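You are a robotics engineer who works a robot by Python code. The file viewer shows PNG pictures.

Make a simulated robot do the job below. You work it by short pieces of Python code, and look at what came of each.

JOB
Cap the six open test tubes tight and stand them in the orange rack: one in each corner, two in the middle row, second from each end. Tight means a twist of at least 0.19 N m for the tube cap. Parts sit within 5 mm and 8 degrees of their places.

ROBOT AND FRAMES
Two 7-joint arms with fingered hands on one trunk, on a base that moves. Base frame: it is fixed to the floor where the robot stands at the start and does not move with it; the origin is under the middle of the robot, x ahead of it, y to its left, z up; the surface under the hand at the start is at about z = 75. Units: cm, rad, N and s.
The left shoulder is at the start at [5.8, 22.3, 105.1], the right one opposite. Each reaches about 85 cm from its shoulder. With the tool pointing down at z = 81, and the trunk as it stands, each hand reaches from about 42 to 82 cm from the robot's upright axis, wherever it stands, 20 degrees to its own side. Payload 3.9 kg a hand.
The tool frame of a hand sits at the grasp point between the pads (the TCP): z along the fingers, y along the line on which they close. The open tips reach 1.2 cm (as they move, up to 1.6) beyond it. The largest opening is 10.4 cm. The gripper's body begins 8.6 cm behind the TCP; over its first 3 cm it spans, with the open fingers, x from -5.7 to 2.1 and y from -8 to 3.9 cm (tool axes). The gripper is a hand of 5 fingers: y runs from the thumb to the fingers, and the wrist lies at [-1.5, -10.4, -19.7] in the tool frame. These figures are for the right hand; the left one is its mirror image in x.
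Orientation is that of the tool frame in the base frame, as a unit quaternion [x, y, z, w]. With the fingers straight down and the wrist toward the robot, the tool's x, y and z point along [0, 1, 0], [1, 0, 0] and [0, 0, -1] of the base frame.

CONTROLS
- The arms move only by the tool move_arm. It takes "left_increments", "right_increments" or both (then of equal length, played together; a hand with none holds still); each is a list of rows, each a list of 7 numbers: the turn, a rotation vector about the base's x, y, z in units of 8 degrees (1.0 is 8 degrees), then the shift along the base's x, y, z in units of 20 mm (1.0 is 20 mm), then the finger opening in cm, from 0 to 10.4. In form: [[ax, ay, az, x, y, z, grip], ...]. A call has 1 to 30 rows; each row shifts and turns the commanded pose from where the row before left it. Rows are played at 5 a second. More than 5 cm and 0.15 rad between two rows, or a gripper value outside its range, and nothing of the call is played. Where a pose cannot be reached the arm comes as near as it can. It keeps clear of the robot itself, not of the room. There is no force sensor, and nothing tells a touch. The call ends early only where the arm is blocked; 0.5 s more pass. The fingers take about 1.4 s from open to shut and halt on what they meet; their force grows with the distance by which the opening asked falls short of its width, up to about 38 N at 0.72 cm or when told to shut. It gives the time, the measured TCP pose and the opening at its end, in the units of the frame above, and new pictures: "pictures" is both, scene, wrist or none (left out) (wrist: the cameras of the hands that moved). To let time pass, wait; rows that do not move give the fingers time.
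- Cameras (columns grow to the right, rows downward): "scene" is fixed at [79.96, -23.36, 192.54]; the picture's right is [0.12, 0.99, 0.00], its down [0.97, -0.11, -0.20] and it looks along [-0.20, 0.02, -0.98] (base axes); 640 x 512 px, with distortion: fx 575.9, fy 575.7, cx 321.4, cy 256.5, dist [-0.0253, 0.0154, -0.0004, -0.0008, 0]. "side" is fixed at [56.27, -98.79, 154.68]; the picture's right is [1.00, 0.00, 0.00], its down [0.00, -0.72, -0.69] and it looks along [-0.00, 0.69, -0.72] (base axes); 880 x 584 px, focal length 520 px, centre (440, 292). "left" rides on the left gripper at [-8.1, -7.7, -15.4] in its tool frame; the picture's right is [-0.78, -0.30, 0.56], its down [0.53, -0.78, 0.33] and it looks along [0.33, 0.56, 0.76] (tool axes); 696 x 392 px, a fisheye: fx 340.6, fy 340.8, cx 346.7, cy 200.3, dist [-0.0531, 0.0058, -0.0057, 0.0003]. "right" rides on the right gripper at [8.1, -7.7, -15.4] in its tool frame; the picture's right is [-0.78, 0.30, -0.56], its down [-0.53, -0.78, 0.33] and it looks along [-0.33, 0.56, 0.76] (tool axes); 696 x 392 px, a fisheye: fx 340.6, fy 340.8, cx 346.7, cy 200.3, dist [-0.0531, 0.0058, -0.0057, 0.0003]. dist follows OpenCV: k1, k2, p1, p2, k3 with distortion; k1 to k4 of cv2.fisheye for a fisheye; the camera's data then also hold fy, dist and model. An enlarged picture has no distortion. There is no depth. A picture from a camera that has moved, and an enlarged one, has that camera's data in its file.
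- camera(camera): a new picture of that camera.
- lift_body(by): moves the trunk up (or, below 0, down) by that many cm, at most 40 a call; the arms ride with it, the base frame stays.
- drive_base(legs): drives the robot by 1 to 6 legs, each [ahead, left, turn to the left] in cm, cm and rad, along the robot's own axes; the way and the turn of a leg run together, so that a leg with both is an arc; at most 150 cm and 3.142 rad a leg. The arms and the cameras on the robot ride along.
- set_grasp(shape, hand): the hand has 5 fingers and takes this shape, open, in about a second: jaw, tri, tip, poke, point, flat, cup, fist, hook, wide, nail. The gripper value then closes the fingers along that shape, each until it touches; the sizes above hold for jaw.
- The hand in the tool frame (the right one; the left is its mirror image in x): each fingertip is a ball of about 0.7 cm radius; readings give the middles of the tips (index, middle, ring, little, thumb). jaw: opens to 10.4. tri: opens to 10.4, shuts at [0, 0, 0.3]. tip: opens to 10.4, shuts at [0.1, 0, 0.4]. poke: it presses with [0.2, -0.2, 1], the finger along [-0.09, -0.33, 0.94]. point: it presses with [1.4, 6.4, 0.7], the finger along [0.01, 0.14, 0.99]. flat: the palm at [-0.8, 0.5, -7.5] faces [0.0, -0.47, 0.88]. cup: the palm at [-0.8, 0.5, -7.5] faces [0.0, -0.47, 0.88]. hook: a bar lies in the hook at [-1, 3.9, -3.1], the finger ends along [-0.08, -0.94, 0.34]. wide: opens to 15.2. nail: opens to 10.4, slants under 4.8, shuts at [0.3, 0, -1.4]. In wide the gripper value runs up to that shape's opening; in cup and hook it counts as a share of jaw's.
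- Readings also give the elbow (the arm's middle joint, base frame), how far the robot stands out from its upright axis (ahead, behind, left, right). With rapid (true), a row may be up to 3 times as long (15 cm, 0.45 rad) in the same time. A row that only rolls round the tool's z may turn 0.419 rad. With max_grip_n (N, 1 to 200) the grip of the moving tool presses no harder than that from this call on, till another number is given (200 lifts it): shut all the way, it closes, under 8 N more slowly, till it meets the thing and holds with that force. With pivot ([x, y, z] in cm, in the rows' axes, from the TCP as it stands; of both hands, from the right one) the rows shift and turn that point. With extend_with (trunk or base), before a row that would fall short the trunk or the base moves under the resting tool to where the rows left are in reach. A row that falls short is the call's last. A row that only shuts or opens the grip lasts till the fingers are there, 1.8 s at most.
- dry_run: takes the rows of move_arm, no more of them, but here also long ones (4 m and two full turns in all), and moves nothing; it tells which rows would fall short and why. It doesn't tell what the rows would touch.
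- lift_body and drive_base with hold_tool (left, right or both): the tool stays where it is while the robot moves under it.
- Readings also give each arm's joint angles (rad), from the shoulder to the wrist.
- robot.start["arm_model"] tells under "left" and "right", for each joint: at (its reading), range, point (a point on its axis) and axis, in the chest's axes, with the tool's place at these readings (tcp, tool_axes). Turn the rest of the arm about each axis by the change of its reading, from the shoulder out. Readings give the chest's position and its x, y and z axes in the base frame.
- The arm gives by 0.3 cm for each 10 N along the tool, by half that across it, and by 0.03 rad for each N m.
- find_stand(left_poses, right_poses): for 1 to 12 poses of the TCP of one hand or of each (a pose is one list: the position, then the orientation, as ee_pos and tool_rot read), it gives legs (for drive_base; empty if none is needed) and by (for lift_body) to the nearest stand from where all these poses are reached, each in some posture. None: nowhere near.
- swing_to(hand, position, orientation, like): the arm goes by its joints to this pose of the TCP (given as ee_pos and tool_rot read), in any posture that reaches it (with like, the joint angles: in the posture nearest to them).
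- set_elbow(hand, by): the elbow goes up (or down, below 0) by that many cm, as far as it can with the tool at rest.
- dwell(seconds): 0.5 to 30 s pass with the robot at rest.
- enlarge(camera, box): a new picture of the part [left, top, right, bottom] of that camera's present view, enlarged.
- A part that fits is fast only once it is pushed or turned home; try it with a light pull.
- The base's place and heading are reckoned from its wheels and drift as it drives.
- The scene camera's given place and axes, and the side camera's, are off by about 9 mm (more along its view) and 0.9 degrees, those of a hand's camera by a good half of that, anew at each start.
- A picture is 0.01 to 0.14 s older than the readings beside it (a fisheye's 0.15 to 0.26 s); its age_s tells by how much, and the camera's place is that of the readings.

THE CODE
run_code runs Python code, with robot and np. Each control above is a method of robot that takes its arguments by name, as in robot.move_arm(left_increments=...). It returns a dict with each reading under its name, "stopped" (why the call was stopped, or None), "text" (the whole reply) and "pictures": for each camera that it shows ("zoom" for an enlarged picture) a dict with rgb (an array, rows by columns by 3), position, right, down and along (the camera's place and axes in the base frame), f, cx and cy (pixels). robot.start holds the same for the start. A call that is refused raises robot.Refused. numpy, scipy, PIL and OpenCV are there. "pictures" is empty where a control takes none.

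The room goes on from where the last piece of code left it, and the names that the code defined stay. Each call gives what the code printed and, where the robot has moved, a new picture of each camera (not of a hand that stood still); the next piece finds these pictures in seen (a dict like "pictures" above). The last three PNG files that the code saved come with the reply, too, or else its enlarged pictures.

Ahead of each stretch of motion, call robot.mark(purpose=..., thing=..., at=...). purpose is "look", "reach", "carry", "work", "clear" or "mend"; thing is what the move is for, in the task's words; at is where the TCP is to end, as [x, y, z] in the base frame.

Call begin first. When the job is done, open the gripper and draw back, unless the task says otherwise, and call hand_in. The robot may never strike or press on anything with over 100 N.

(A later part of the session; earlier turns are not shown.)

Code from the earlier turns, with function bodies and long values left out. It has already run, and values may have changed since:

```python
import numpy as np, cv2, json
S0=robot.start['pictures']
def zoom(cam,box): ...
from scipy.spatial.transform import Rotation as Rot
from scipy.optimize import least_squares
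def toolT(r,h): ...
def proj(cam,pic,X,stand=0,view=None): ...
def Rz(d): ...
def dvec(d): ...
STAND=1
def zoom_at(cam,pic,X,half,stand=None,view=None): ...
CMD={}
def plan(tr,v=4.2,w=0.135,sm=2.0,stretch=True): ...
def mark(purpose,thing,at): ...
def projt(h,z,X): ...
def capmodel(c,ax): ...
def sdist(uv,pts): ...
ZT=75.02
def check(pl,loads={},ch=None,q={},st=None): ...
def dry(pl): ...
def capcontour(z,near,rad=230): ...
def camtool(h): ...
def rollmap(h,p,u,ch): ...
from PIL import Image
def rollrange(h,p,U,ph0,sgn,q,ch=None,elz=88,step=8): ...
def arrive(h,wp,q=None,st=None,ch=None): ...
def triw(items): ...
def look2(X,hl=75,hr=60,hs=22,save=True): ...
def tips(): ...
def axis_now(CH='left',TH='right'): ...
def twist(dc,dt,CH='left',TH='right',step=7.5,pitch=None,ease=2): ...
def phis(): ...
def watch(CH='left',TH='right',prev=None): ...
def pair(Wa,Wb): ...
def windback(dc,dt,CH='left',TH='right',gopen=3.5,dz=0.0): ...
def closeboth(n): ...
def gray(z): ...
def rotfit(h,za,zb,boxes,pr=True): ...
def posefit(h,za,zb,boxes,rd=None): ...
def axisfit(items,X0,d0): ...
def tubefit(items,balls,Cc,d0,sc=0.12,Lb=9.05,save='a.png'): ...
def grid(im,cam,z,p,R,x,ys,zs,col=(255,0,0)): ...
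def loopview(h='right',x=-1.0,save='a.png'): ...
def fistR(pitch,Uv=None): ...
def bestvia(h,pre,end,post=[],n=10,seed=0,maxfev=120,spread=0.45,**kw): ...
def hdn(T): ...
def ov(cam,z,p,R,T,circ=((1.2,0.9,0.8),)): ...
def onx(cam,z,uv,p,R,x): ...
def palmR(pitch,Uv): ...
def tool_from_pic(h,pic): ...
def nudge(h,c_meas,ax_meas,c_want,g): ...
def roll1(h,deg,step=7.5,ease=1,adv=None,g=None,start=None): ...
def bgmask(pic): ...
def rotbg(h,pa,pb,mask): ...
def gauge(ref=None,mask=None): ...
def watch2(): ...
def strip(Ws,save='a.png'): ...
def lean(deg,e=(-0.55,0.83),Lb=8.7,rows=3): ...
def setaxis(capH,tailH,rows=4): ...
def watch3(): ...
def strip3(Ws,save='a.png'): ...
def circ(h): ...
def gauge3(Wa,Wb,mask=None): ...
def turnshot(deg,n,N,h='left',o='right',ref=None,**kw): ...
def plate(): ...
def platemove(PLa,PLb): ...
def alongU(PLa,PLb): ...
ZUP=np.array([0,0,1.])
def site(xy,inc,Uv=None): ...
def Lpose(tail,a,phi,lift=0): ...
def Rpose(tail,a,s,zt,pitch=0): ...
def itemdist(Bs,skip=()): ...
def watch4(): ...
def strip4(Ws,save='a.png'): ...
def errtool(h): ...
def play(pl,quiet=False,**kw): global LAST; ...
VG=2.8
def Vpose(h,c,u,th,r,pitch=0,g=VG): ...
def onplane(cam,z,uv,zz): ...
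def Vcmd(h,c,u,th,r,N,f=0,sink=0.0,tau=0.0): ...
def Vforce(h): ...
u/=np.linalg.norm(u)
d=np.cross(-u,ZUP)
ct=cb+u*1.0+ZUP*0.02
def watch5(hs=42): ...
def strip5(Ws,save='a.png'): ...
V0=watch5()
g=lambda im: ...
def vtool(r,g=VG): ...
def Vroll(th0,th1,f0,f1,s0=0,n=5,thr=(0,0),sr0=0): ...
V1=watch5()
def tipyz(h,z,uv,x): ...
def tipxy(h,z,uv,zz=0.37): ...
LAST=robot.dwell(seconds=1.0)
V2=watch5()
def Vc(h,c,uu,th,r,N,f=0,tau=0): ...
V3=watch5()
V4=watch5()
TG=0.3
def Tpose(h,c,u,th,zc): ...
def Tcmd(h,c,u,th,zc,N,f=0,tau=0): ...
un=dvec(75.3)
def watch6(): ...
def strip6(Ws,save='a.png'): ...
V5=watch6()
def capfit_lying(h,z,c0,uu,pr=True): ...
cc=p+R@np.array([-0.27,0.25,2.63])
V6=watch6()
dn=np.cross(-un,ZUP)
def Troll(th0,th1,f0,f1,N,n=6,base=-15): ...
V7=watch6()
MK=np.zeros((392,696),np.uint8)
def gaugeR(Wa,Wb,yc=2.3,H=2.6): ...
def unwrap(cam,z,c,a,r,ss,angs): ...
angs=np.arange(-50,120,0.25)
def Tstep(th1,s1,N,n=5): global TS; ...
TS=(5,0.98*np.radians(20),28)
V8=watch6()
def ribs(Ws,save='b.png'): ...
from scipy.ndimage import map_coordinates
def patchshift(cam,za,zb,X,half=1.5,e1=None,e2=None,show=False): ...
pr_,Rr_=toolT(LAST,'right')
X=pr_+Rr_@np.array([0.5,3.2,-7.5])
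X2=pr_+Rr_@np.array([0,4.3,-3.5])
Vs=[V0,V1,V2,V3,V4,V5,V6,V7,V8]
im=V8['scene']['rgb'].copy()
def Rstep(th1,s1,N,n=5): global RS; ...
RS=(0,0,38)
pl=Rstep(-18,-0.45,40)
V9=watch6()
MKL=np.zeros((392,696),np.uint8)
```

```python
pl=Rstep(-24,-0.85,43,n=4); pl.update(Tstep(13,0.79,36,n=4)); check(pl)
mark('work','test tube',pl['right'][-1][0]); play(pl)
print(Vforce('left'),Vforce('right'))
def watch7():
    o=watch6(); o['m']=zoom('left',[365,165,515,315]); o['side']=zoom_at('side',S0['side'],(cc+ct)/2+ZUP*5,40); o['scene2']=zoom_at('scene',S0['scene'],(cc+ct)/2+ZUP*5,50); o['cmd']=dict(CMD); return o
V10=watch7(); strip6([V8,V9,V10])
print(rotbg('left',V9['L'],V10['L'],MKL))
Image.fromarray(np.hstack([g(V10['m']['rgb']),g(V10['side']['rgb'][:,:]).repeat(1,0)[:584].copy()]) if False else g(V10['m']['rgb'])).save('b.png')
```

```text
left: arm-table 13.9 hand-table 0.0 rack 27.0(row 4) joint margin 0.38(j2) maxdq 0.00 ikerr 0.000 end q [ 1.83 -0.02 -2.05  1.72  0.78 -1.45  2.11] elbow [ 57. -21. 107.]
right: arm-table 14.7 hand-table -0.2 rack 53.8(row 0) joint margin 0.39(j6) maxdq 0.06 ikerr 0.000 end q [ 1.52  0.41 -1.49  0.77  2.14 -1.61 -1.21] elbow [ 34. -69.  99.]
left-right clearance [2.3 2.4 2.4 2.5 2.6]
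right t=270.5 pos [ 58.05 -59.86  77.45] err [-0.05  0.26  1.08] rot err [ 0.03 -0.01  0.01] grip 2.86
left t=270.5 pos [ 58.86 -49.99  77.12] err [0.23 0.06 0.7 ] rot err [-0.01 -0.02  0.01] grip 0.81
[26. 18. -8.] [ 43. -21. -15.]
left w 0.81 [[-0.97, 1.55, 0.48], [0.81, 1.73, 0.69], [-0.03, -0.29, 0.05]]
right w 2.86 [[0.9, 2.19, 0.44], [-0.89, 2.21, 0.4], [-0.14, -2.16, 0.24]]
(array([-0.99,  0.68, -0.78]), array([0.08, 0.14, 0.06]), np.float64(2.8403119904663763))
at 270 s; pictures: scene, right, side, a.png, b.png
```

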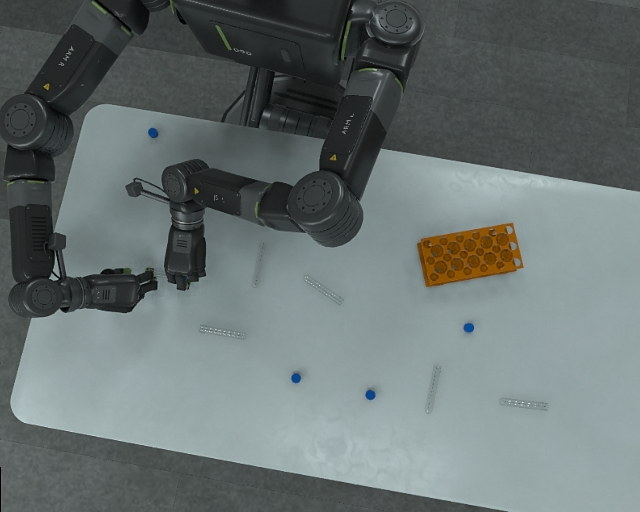

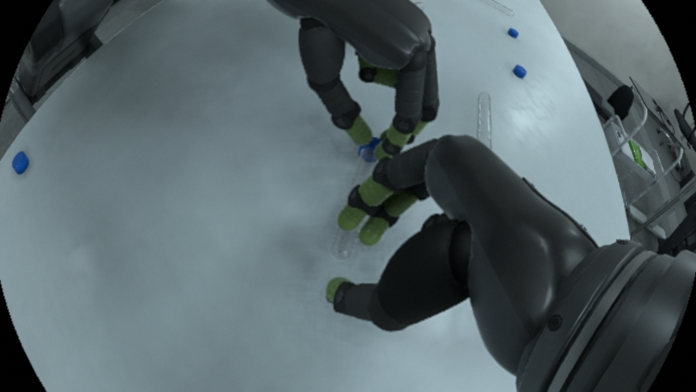

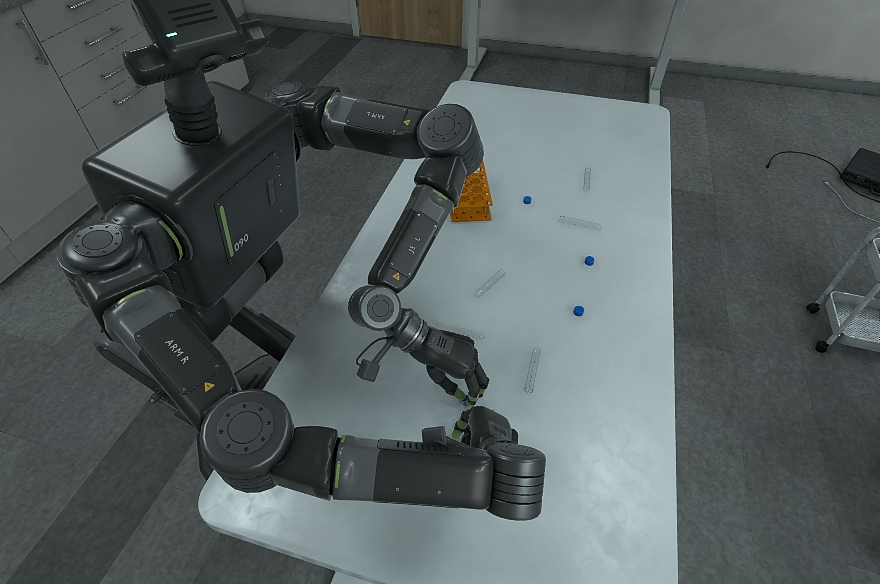

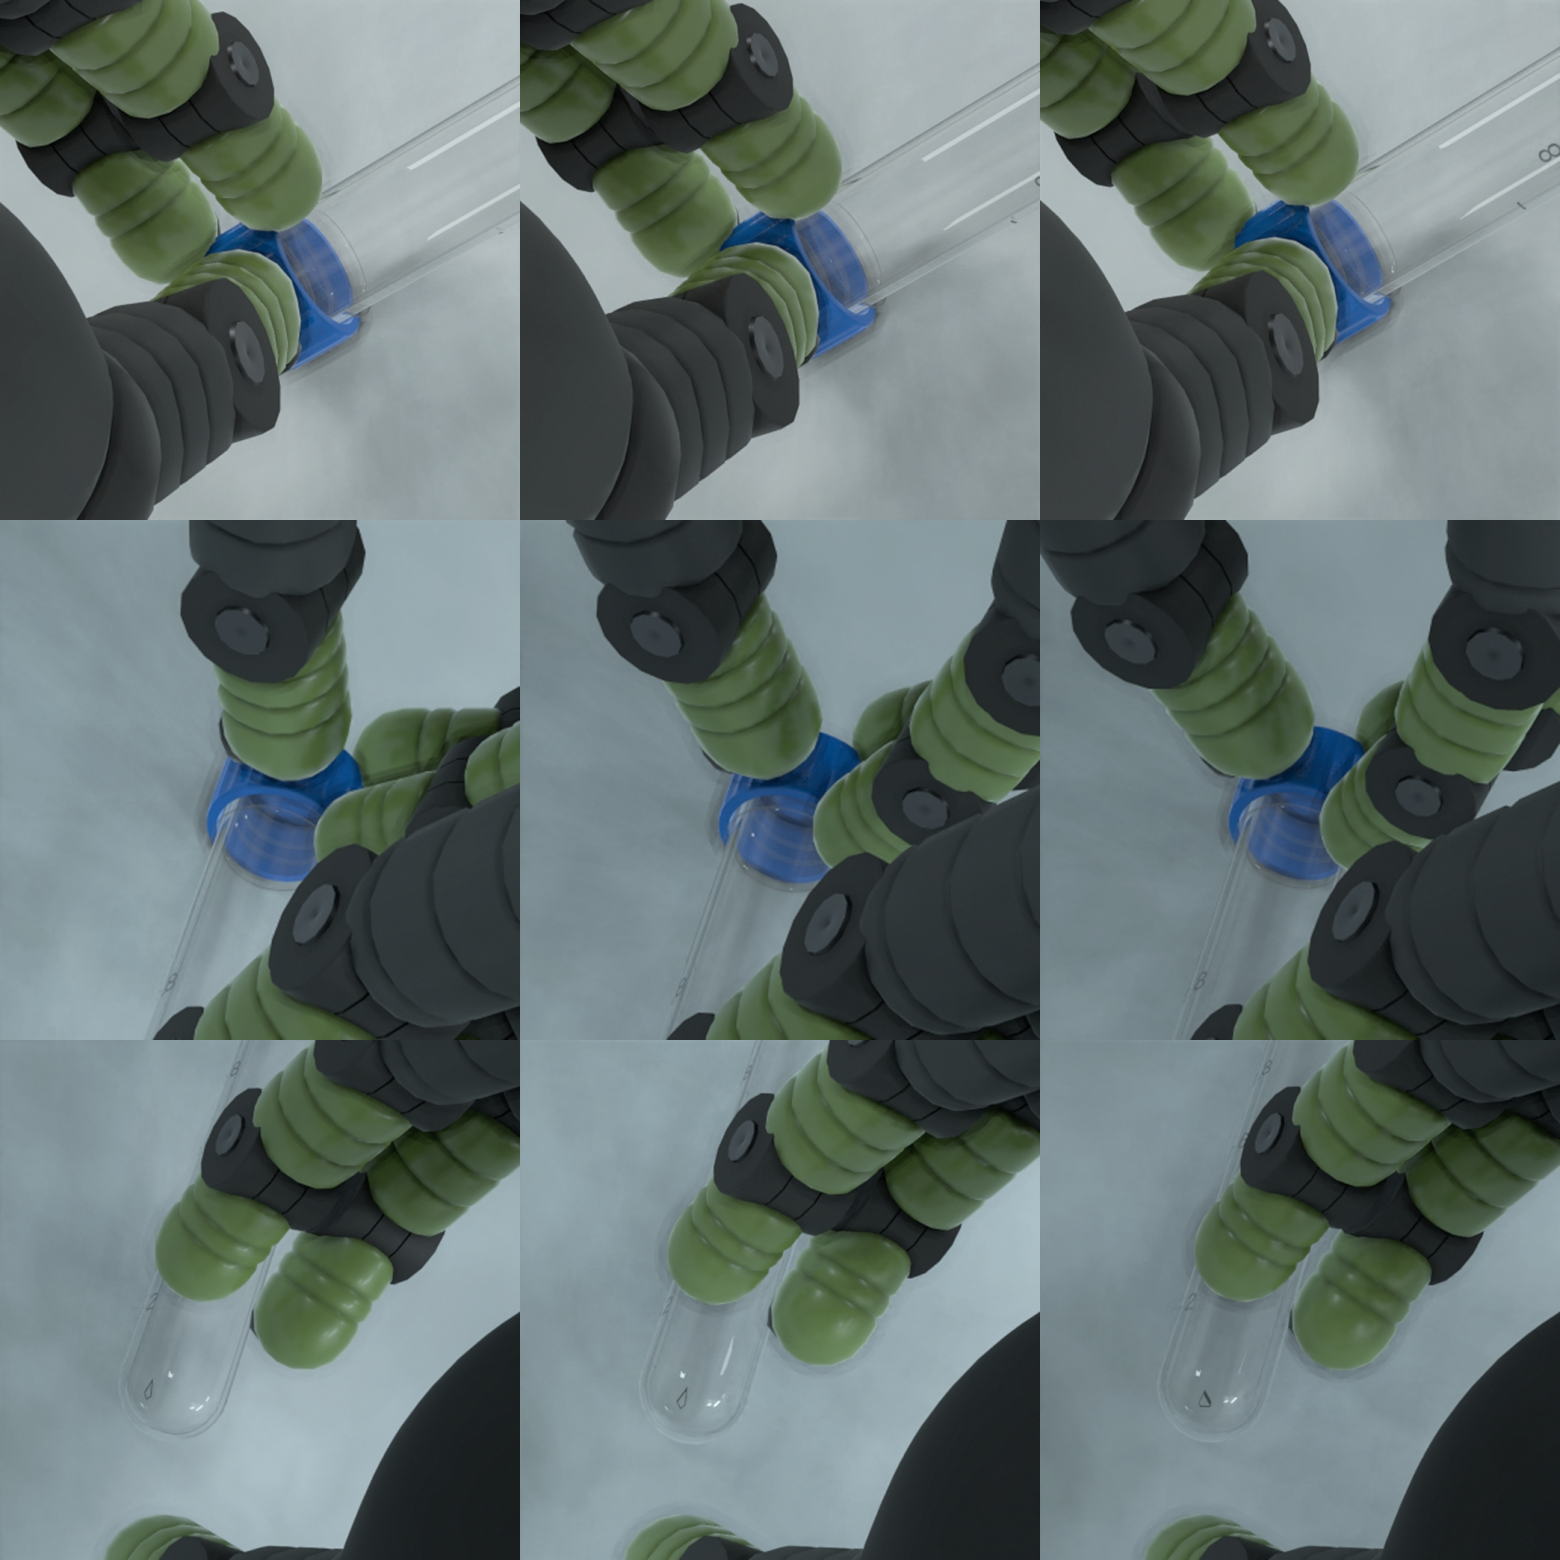

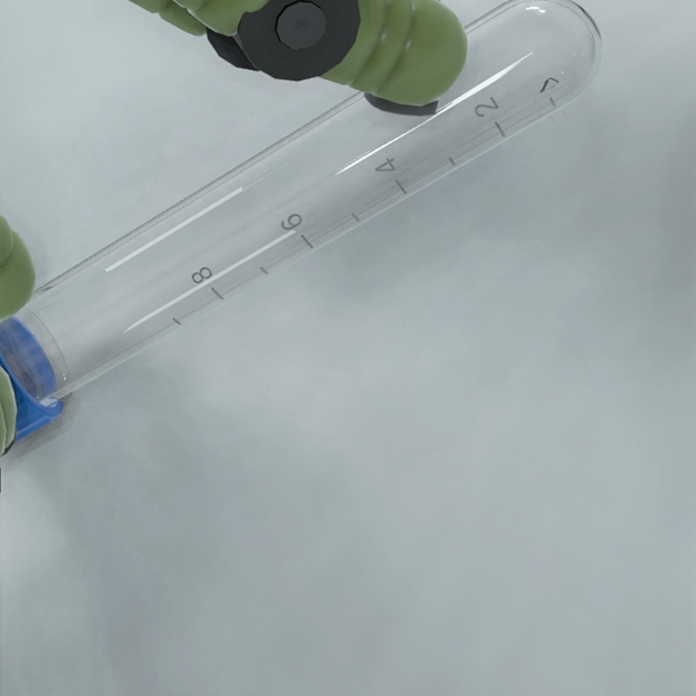

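```python
def unwrapT(h,z,c,a,up,r,ss,angs):
    """tool-frame version; angle from 'up' in the tightening sense (about -a)"""
    d_=np.cross(-a,up); t=np.radians(angs)
    X=c+ss[:,None,None]*a+r*(np.cos(t)[None,:,None]*up+np.sin(t)[None,:,None]*d_)
    uv=projt(h,z,X.reshape(-1,3)).reshape(len(ss),len(angs),2).astype(np.float32)
    return cv2.remap(z['rgb'],uv[...,0],uv[...,1],cv2.INTER_CUBIC)
def capfit_tool(h,z,c0,a0,zfix=0.03):
    cc_=capcontour(z,projt(h,z,np.array([c0]))[0]); pts,fr=cc_[0],cc_[1]
    from scipy.spatial import ConvexHull
    H=ConvexHull(pts); keep=(pts@H.equations[:,:2].T+H.equations[:,2]).max(1)>-1.5; pts=pts[keep]; fr=fr[keep]
    pc,_=camtool(h); v=(c0-pc)/np.linalg.norm(c0-pc)
    def un_(x): return c0+x[:3],Rot.from_rotvec(x[3:]).as_matrix()@a0
    def f(x):
        c,a=un_(x); d_=sdist(projt(h,z,capmodel(c,a)),pts)+0.5; return np.r_[np.where(fr,d_,np.maximum(d_,0))/2,x[:3]/0.3,x[:3]@v/zfix,x[3:]/0.01]
    s=least_squares(f,np.zeros(6),loss='cauchy',x_scale=[.1,.1,.1,.02,.02,.02]); return un_(s.x)
rows=[]; A2=np.arange(-40,130,0.25)
for W,yaw in((V8,0),(V9,-1.2),(V10,-3.0)):
    p,R=toolT(V8['rd'],'left'); a0=R.T@(Rz(-yaw)@dvec(74.8)); c,a=capfit_tool('left',W['c'],np.array([0.1,0.6,1.2]),a0); print(c,a)
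    up=R.T@ZUP; up-=(up@a)*a; up/=np.linalg.norm(up)
    im=unwrapT('left',W['c'],c,a,up,0.975,np.linspace(0.6,-0.6,110),A2).astype(np.float32); G_=im.sum(2); hp=cv2.GaussianBlur(G_,(0,0),1.5)-cv2.GaussianBlur(G_,(0,0),10)
    im2=unwrapT('left',W['c'],c,a,up,0.775,np.linspace(-1.8,-3.4,110),A2).astype(np.float32); G2=im2.sum(2); hp2=G2-cv2.GaussianBlur(G2,(0,0),10)
    rows.append(np.hstack([np.vstack([g(im),g(im2)]),np.repeat(np.clip(128+np.vstack([hp*6,hp2*2]),0,255)[...,None],3,2).astype(np.uint8)]))
im=np.vstack(rows)
for x in range(-40,130,10):
    for o in(0,680): 
        for y in(0,220,440): cv2.line(im,(o+(x+40)*4,y),(o+(x+40)*4,y+(12 if x%50==0 else 5)),(255,0,0),1)
Image.fromarray(im).save('a.png')
Image.fromarray(np.hstack([cv2.resize(g(W['c']['rgb'][260:520,260:520]),None,fx=2,fy=2,interpolation=cv2.INTER_CUBIC) for W in(V8,V9,V10)])).save('b.png')
```

```text
[-0.15  0.33  1.46] [ 1.    0.01 -0.01]
[-0.17  0.44  1.41] [ 1.   -0.   -0.03]
[-0.17  0.57  1.35] [ 1.    0.   -0.02]
at 270 s; pictures: a.png, b.png
```

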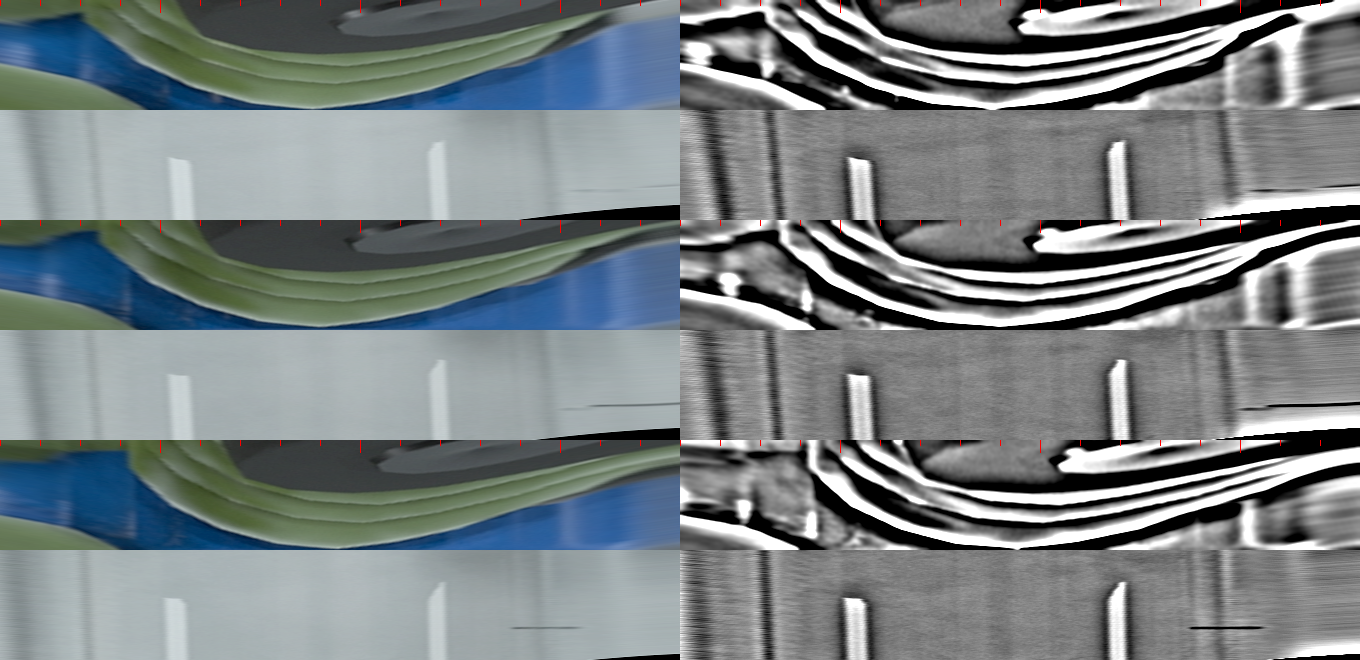

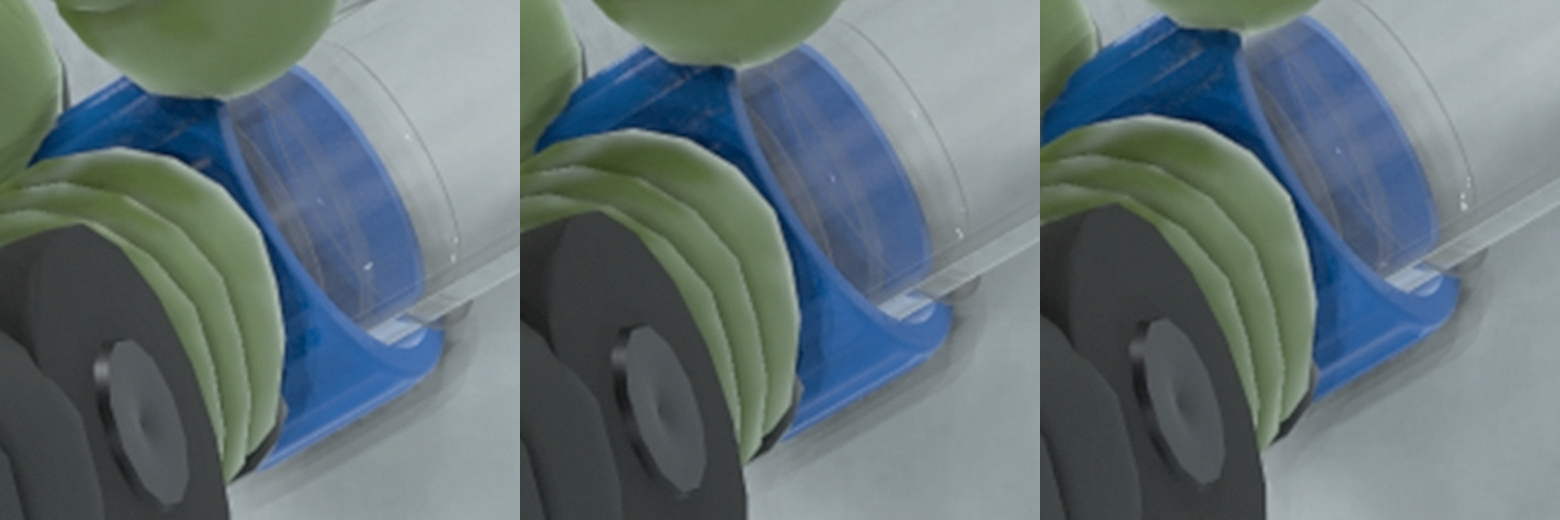

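```python
p,R=toolT(LAST,'left'); pc_,Rc_=CMD['left']
capw=p+R@np.array([-0.17,0.57,1.35]); print('cap now',capw)
b=onplane('left',V10['m'],(545,52),ZT+0.775); print('ball',b, 'dir',np.degrees(np.arctan2(*(capw-b)[[1,0]])))
# right: tail now about 0.36 further out; roll it back by 36 deg
wr=[Vcmd('right',ct+d*(-0.42),u,-24,0.775,38,-8)+(2,),Vcmd('right',ct+d*(-0.42+0.775*np.radians(36)),u,12,0.775,36,0)]
cn=capw+dn*0.55; cn[2]=ZT+0.98; pL,RL=Tpose('left',cn,un,-25,1.69)
wl=[(p+ZUP*0.3-dn*0.3,R,TG,2),(p+ZUP*1.4,None,TG,1),(pL-RL[:,2]*1.0+ZUP*0.2,RL,TG)]
pl=plan({'left':wl,'right':wr},sm=1.0,stretch=False); Bs=check(pl); print(dry(pl)['stopped'])
```

```text
cap now [ 59.66 -50.38  75.94]
ball [ 58.02 -58.88  75.8 ] dir 79.11610788784324
left: arm-table 13.9 hand-table 0.0 rack 25.0(row 9) joint margin 0.38(j2) maxdq 0.16 ikerr 0.000 end q [ 1.78  0.04 -1.79  1.24  1.47 -1.34  1.37] elbow [ 58. -19. 106.]
right: arm-table 14.7 hand-table -0.2 rack 52.8(row 8) joint margin 0.39(j6) maxdq 0.21 ikerr 0.000 end q [ 1.46  0.85 -1.45  1.62  1.84 -0.99 -1.15] elbow [ 22. -77.  99.]
left-right clearance [2.6 2.6 2.6 2.7 2.5 2.5 2.8 2.2 2.3 2.6]
rows 9 | every row is in reach
None
at 270 s; pictures: scene, side
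```

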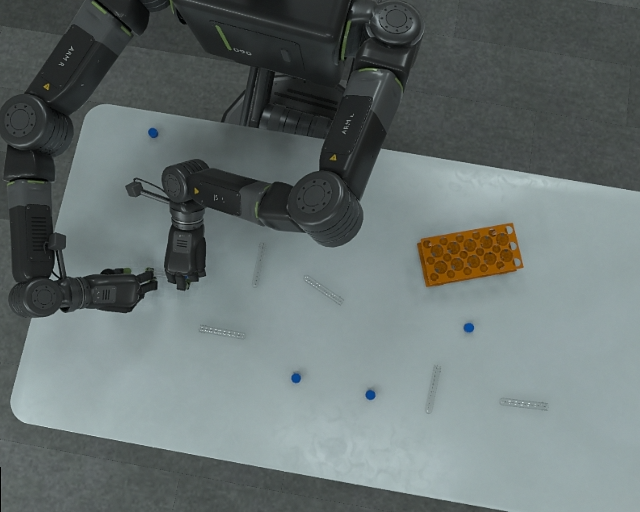

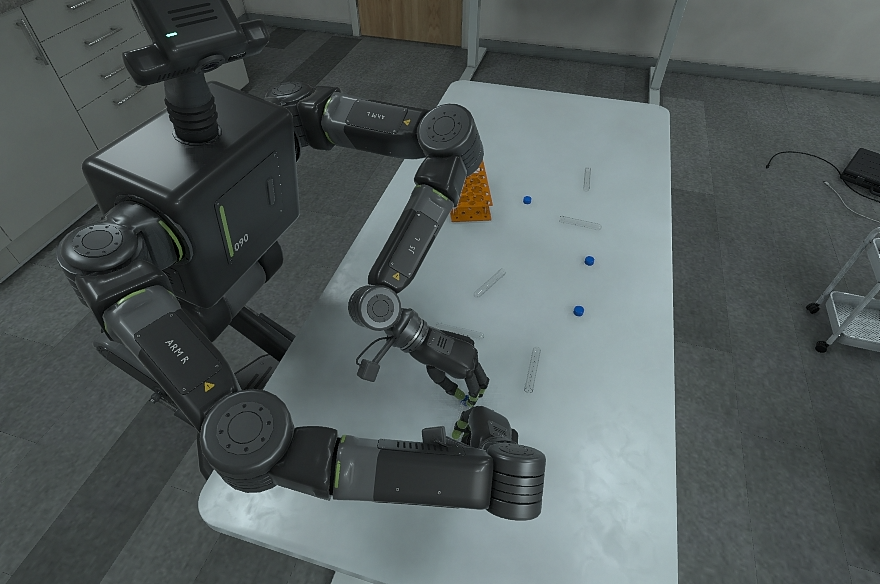

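```python
mark('work','tube cap',pL); play(pl)
RS=(12,-0.42+0.775*np.radians(36),36)
print(Vforce('right'))
V11=watch7(); strip6([V10,V11])
c1,a1,im1=capfit_lying('left',V11['c'],cn,un); c2,a2,im2=capfit_lying('right',V11['c2'],cn,un)
pl_,Rl_=toolT(LAST,'left'); pc_,Rc_=CMD['left']; print(Rl_.T@(c1-pl_),Rc_.T@(c2-pc_),pl_-pc_)
Image.fromarray(np.hstack([g(im1),g(im2)])).save('b.png')
```

```text
left t=273.6 pos [ 60.2  -50.34  78.3 ] err [-0.07  0.2  -0.32] rot err [ 0. -0. -0.] grip 0.30
right t=273.6 pos [ 56.43 -59.44  77.63] err [0.2  0.12 1.11] rot err [ 0.02 -0.01  0.01] grip 2.65
[ 40.  18. -12.]
left w 0.30 [[-0.86, 0.81, 0.39], [0.89, 0.79, 0.22], [-0.01, -1.05, 0.36]]
right w 2.65 [[0.84, 2.02, 0.54], [-0.8, 2.1, 0.31], [-0.14, -2.16, 0.24]]
left cap [ 59.28 -50.18  75.99] dir 75.5 cost 17.5
right cap [ 59.49 -50.21  75.99] dir 76.0 cost 51.3
[-0.09  0.13  2.48] [0.12 0.35 2.73] [-0.07  0.2  -0.32]
at 274 s; pictures: scene, right, left, side, a.png, b.png
```

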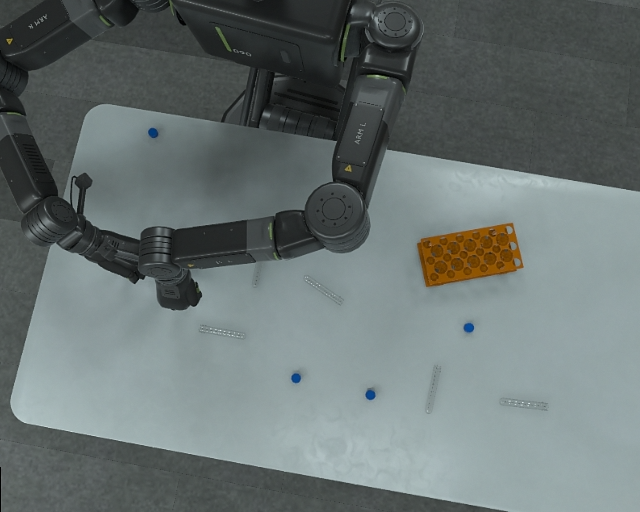

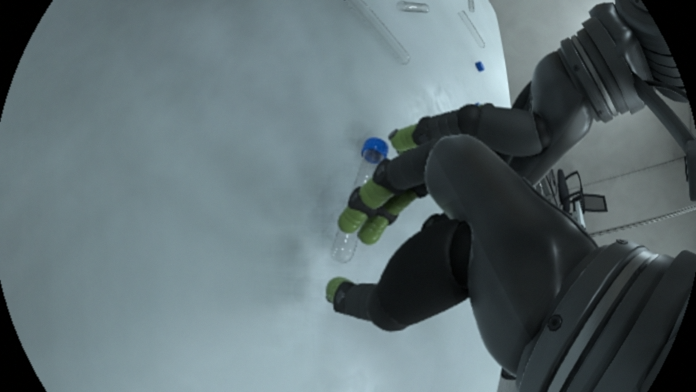

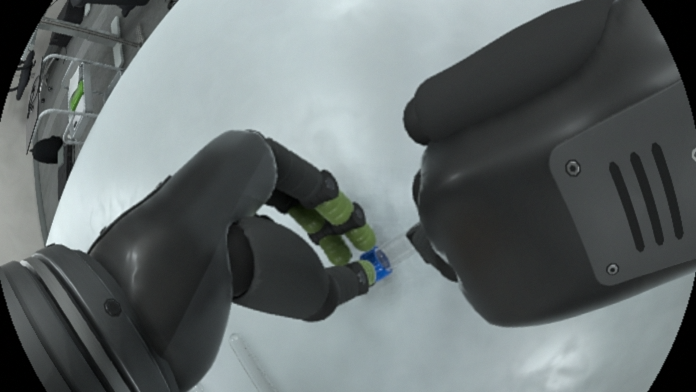

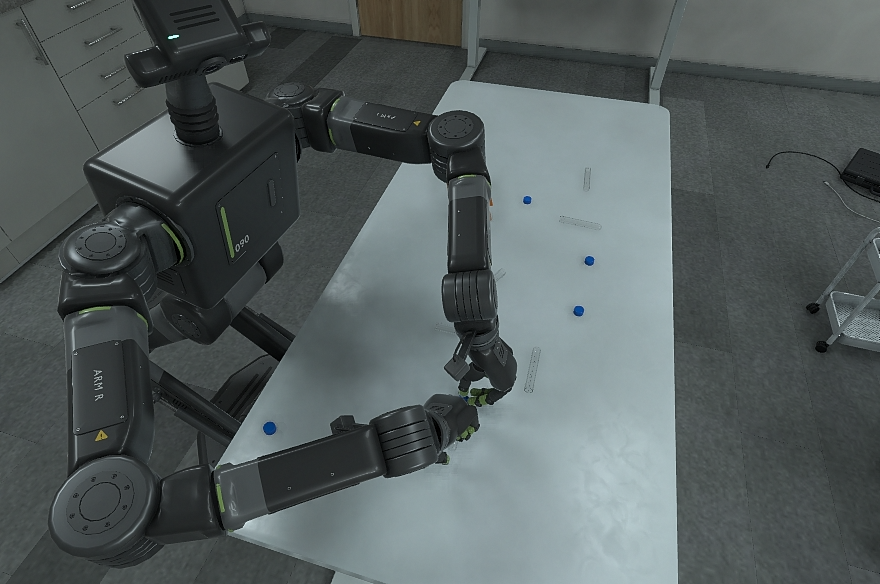

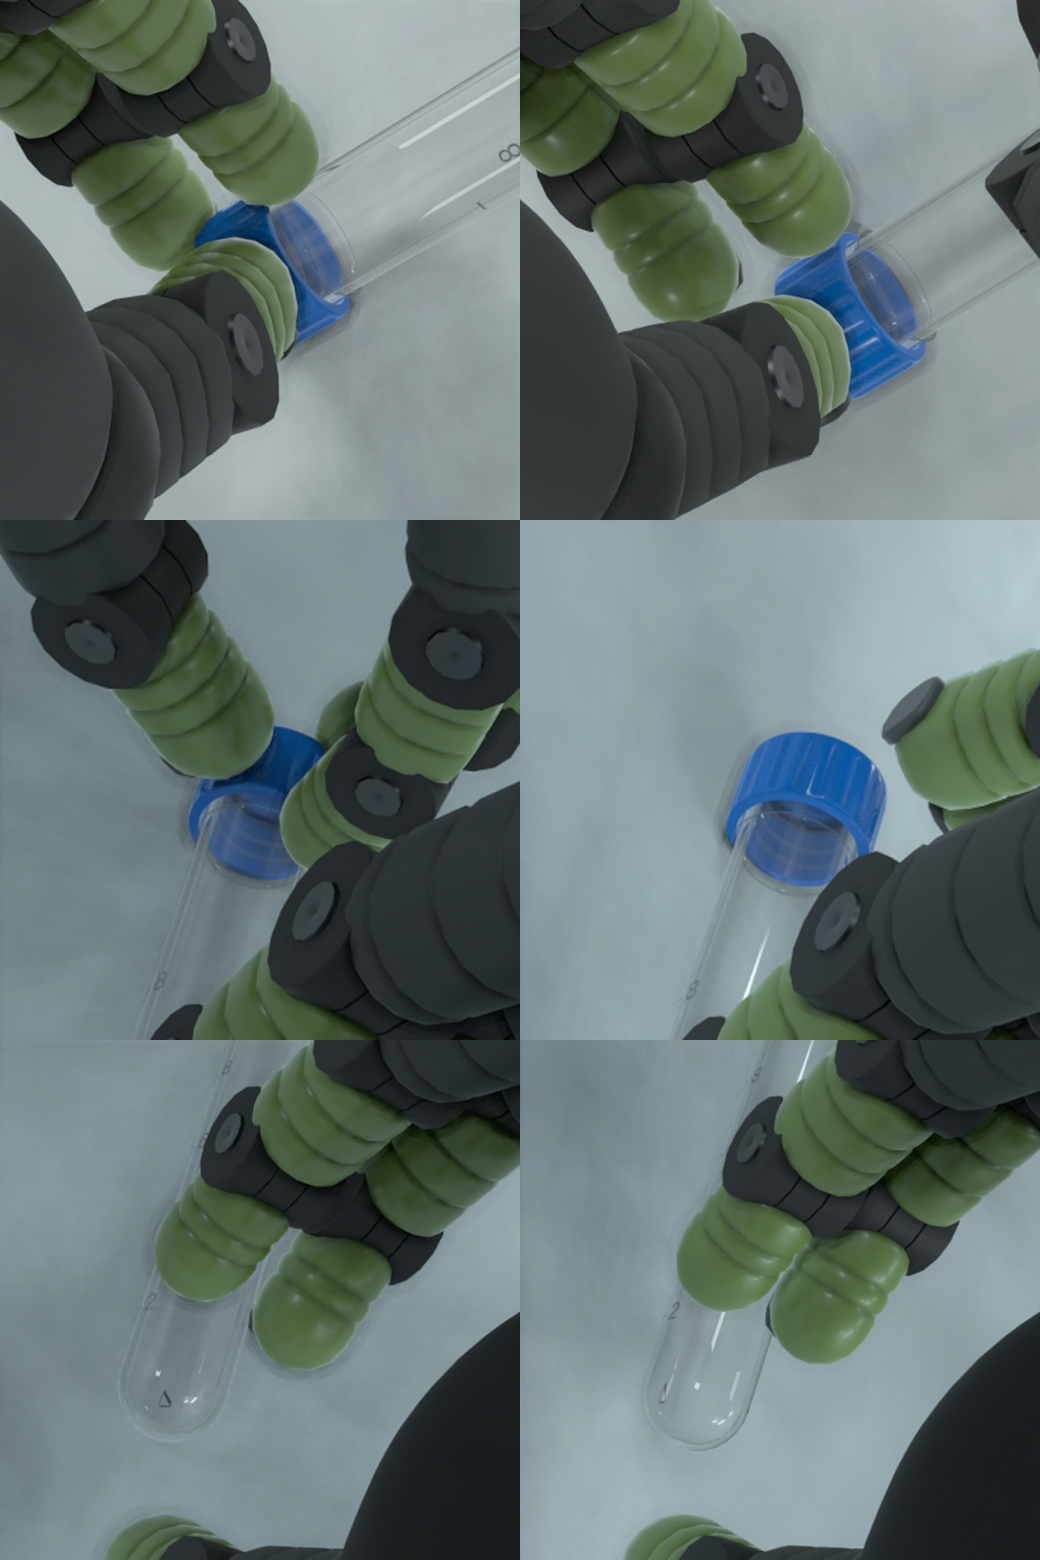

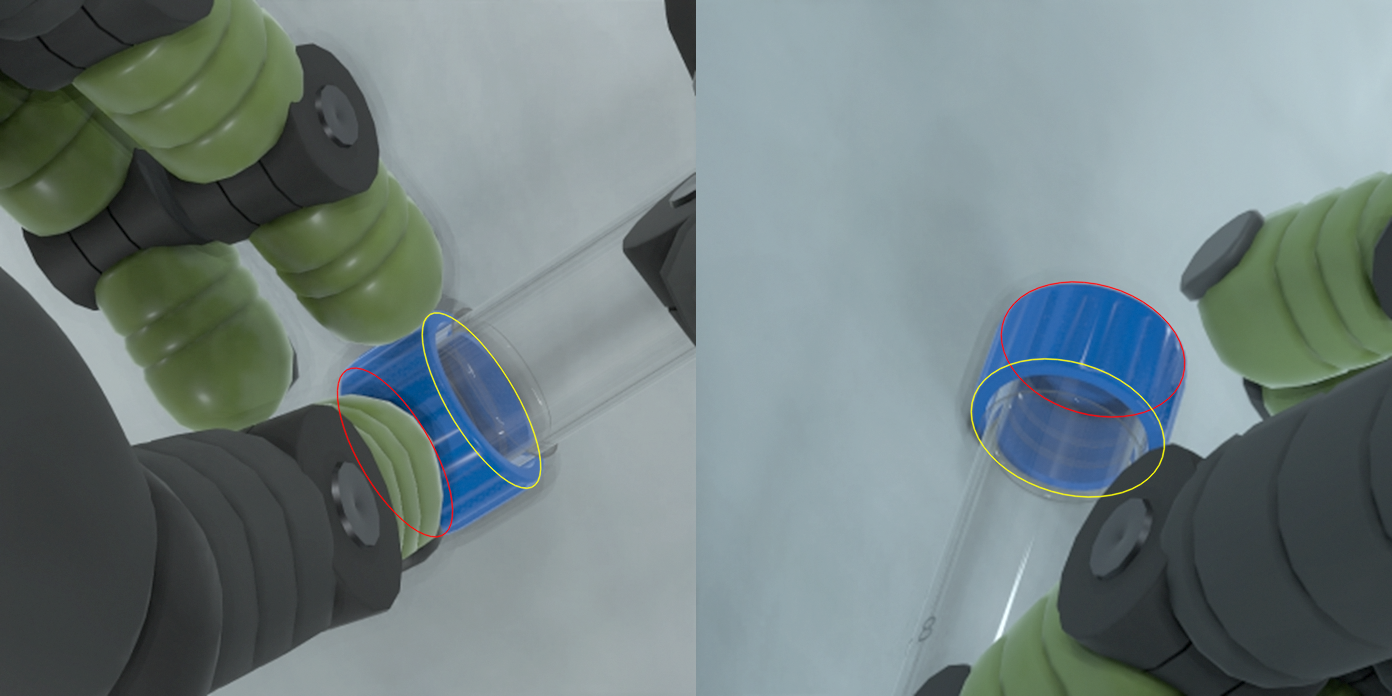

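```python
def ribview(W,key='c2',h='right',A2=np.arange(-50,130,0.25),sT=(-2.6,-5.2)):
    p,R=toolT(W['rd'],h); c,a,_=capfit_lying(h,W[key],cc,un,pr=False)
    c,a=capfit_tool(h,W[key],R.T@(c-p),R.T@a); up=np.array([0,0,-1.]); up-=(up@a)*a; up/=np.linalg.norm(up)
    im=unwrapT(h,W[key],c,a,up,0.975,np.linspace(0.6,-0.6,110),A2).astype(np.float32); G_=im.sum(2); hp=cv2.GaussianBlur(G_,(0,0),1.5)-cv2.GaussianBlur(G_,(0,0),12)
    im2=unwrapT(h,W[key],c,a,up,0.775,np.linspace(*sT,130),A2).astype(np.float32); G2=im2.sum(2); hp2=G2-cv2.GaussianBlur(G2,(0,0),10)
    print(c,a); o=np.hstack([np.vstack([g(im),g(im2)]),np.repeat(np.clip(128+np.vstack([hp*5,hp2*3]),0,255)[...,None],3,2).astype(np.uint8)])
    for x in range(-50,130,10):
        for k_ in(0,len(A2)): cv2.line(o,(k_+(x+50)*4,0),(k_+(x+50)*4,12 if x%50==0 else 5),(255,0,0),1)
    return o
Image.fromarray(np.vstack([ribview(V5),ribview(V11)])).save('a.png')
```

```text
[0.2  9.68 1.67] [ 0.05  1.   -0.07]
[0.14 9.61 1.57] [ 0.06  1.   -0.08]
at 274 s; pictures: a.png
```

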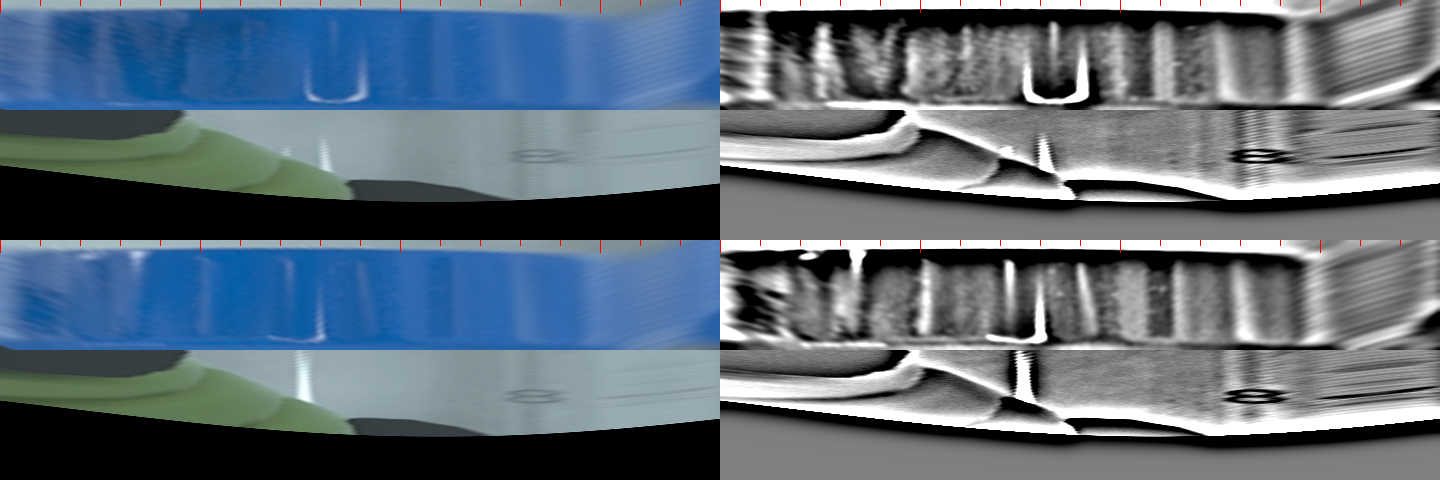

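```python
p,R=CMD['left']; pt=p+R@np.array([-0.05,0.24,2.6-1.69]); LP=lambda F:(pt+R[:,2]*(0.29*min(1,F/25)+0.03*F),R,TG)
lrows=[(p,R,TG),((p+pt)/2+R@[0,0.1,0],R,TG),(pt-R[:,2]*0.1,R,TG)]+[LP(F) for F in(6,14,22,29,34)]
r1=Rstep(12,RS[1]-0.3,40,n=2)['right']; CMDs=CMD['right']; r2=Rstep(6,RS[1]-0.35,44,n=5)['right']
pl={'left':lrows,'right':r1+r2[1:]}; print(len(lrows),len(pl['right'])); check(pl)
mark('work','tube cap',pt); play(pl)
print(Vforce('left'),Vforce('right'))
V12=watch7(); strip6([V11,V12])
```

```text
8 8
left: arm-table 19.3 hand-table -0.2 rack 23.8(row 7) joint margin 0.45(j2) maxdq 0.01 ikerr 0.000 end q [ 1.74  0.05 -1.79  1.28  1.43 -1.32  1.4 ] elbow [ 58. -19. 105.]
right: arm-table 16.7 hand-table -0.1 rack 52.8(row 0) joint margin 0.89(j4) maxdq 0.02 ikerr 0.000 end q [ 1.48  0.78 -1.46  1.5   1.9  -1.08 -1.14] elbow [ 24. -77.  99.]
left-right clearance [2.6 2.4 2.2 1.9 1.8 1.6 1.5 1.5]
left t=275.6 pos [ 60.23 -50.34  77.38] err [0.67 0.07 0.88] rot err [-0.01 -0.01  0.01] grip 0.28
right t=275.6 pos [ 57.07 -59.58  77.6 ] err [-0.15  0.28  1.33] rot err [ 0.02 -0.02  0.01] grip 2.69
[ 26.  27. -16.] [ 44. -10. -15.]
left w 0.28 [[-0.9, 0.86, 0.43], [0.9, 0.71, 0.36], [-0.01, -1.05, 0.36]]
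right w 2.69 [[0.88, 1.91, 0.39], [-0.96, 2.18, 0.44], [-0.14, -2.16, 0.24]]
at 276 s; pictures: scene, right, left, side, a.png
```

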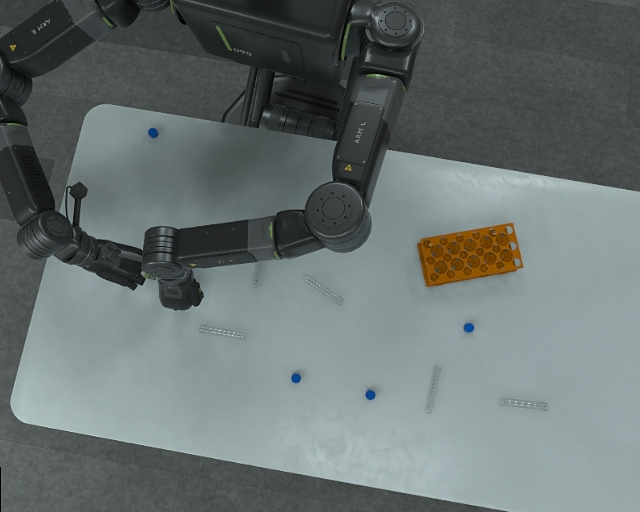

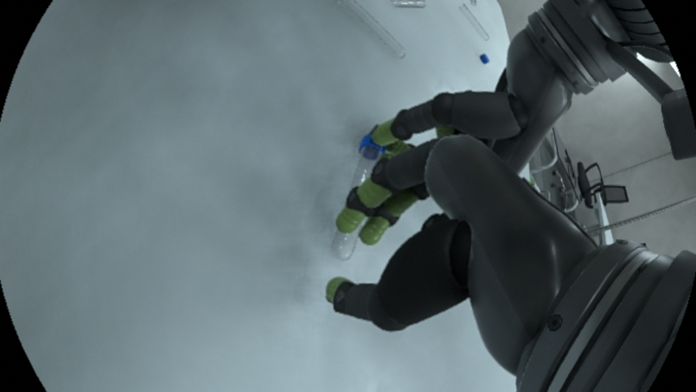

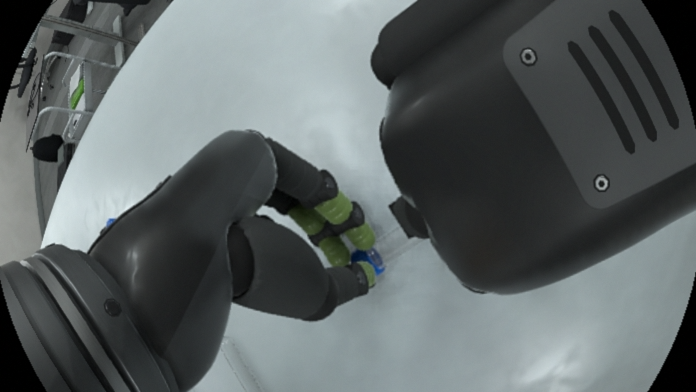

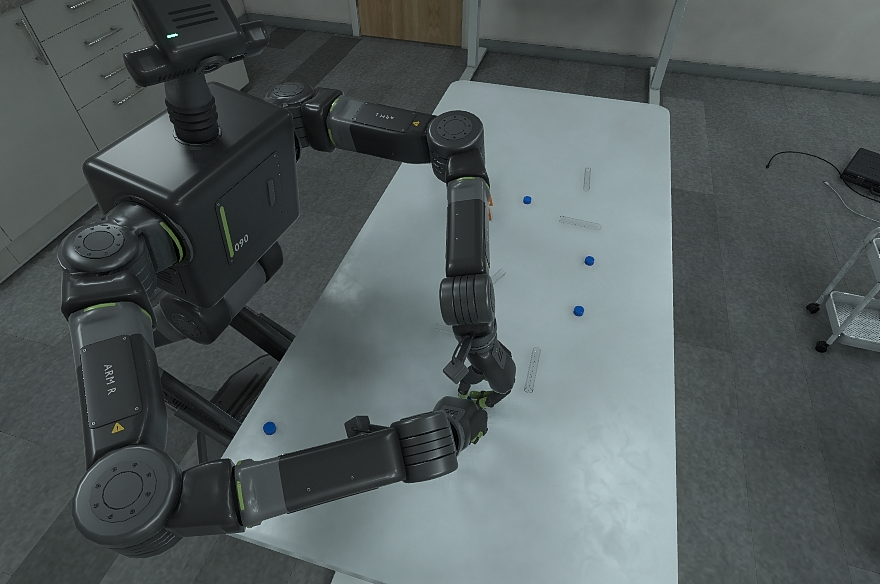

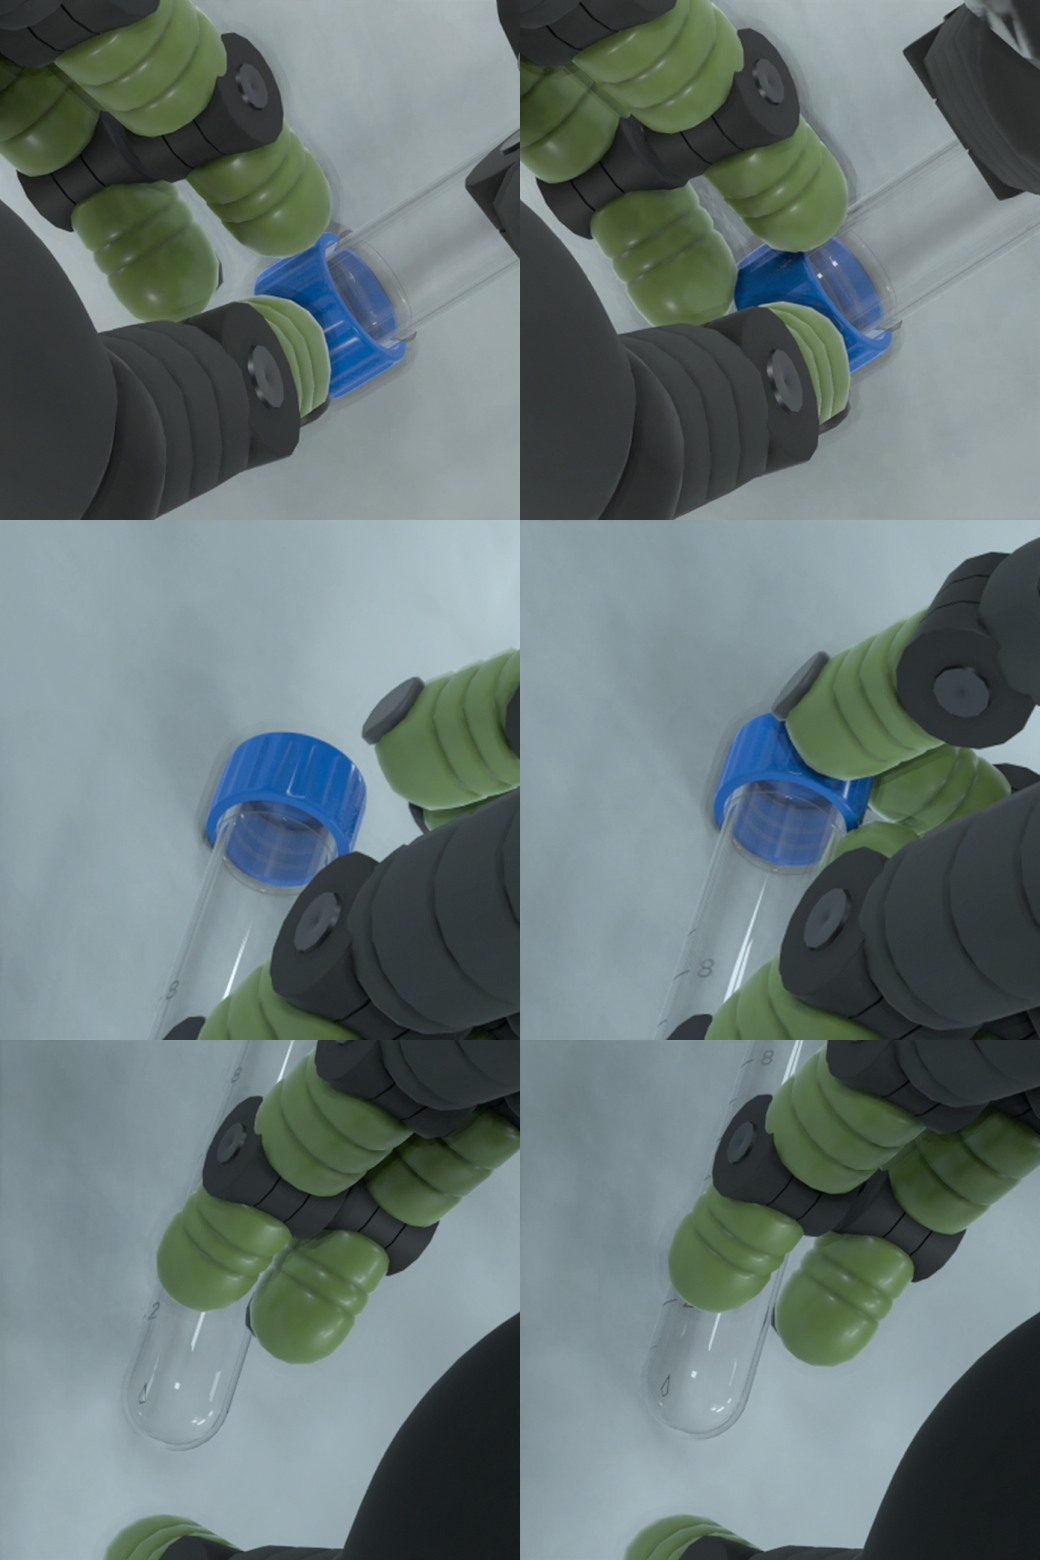

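```python
c1,a1,im1=capfit_lying('left',V12['c'],cn-dn*0.3,un); c2,a2,im2=capfit_lying('right',V12['c2'],cn-dn*0.3,un)
pl_,Rl_=toolT(LAST,'left'); print(Rl_.T@(c1-pl_),Rl_.T@(c2-pl_))
print(capfit_tool('left',V12['c'],Rl_.T@((c1+c2)/2-pl_),Rl_.T@a1,zfix=0.2))
Image.fromarray(np.vstack([ribview(V5),ribview(V11),ribview(V12)])).save('a.png')
Image.fromarray(np.hstack([g(V12['side']['rgb'])[:512],g(V12['scene2']['rgb'])])).save('b.png')
```

```text
left cap [ 59.79 -50.28  75.99] dir 77.7 cost 10.5
right cap [ 60.01 -50.25  75.99] dir 76.3 cost 39.9
[-0.04  0.16  1.45] [0.05 0.35 1.36]
(array([-0.17,  0.08,  1.55]), array([ 1.  , -0.04, -0.03]))
[0.2  9.68 1.67] [ 0.05  1.   -0.07]
[0.14 9.61 1.57] [ 0.06  1.   -0.08]
[0.52 9.54 1.35] [ 0.09  0.99 -0.12]
at 276 s; pictures: a.png, b.png
```

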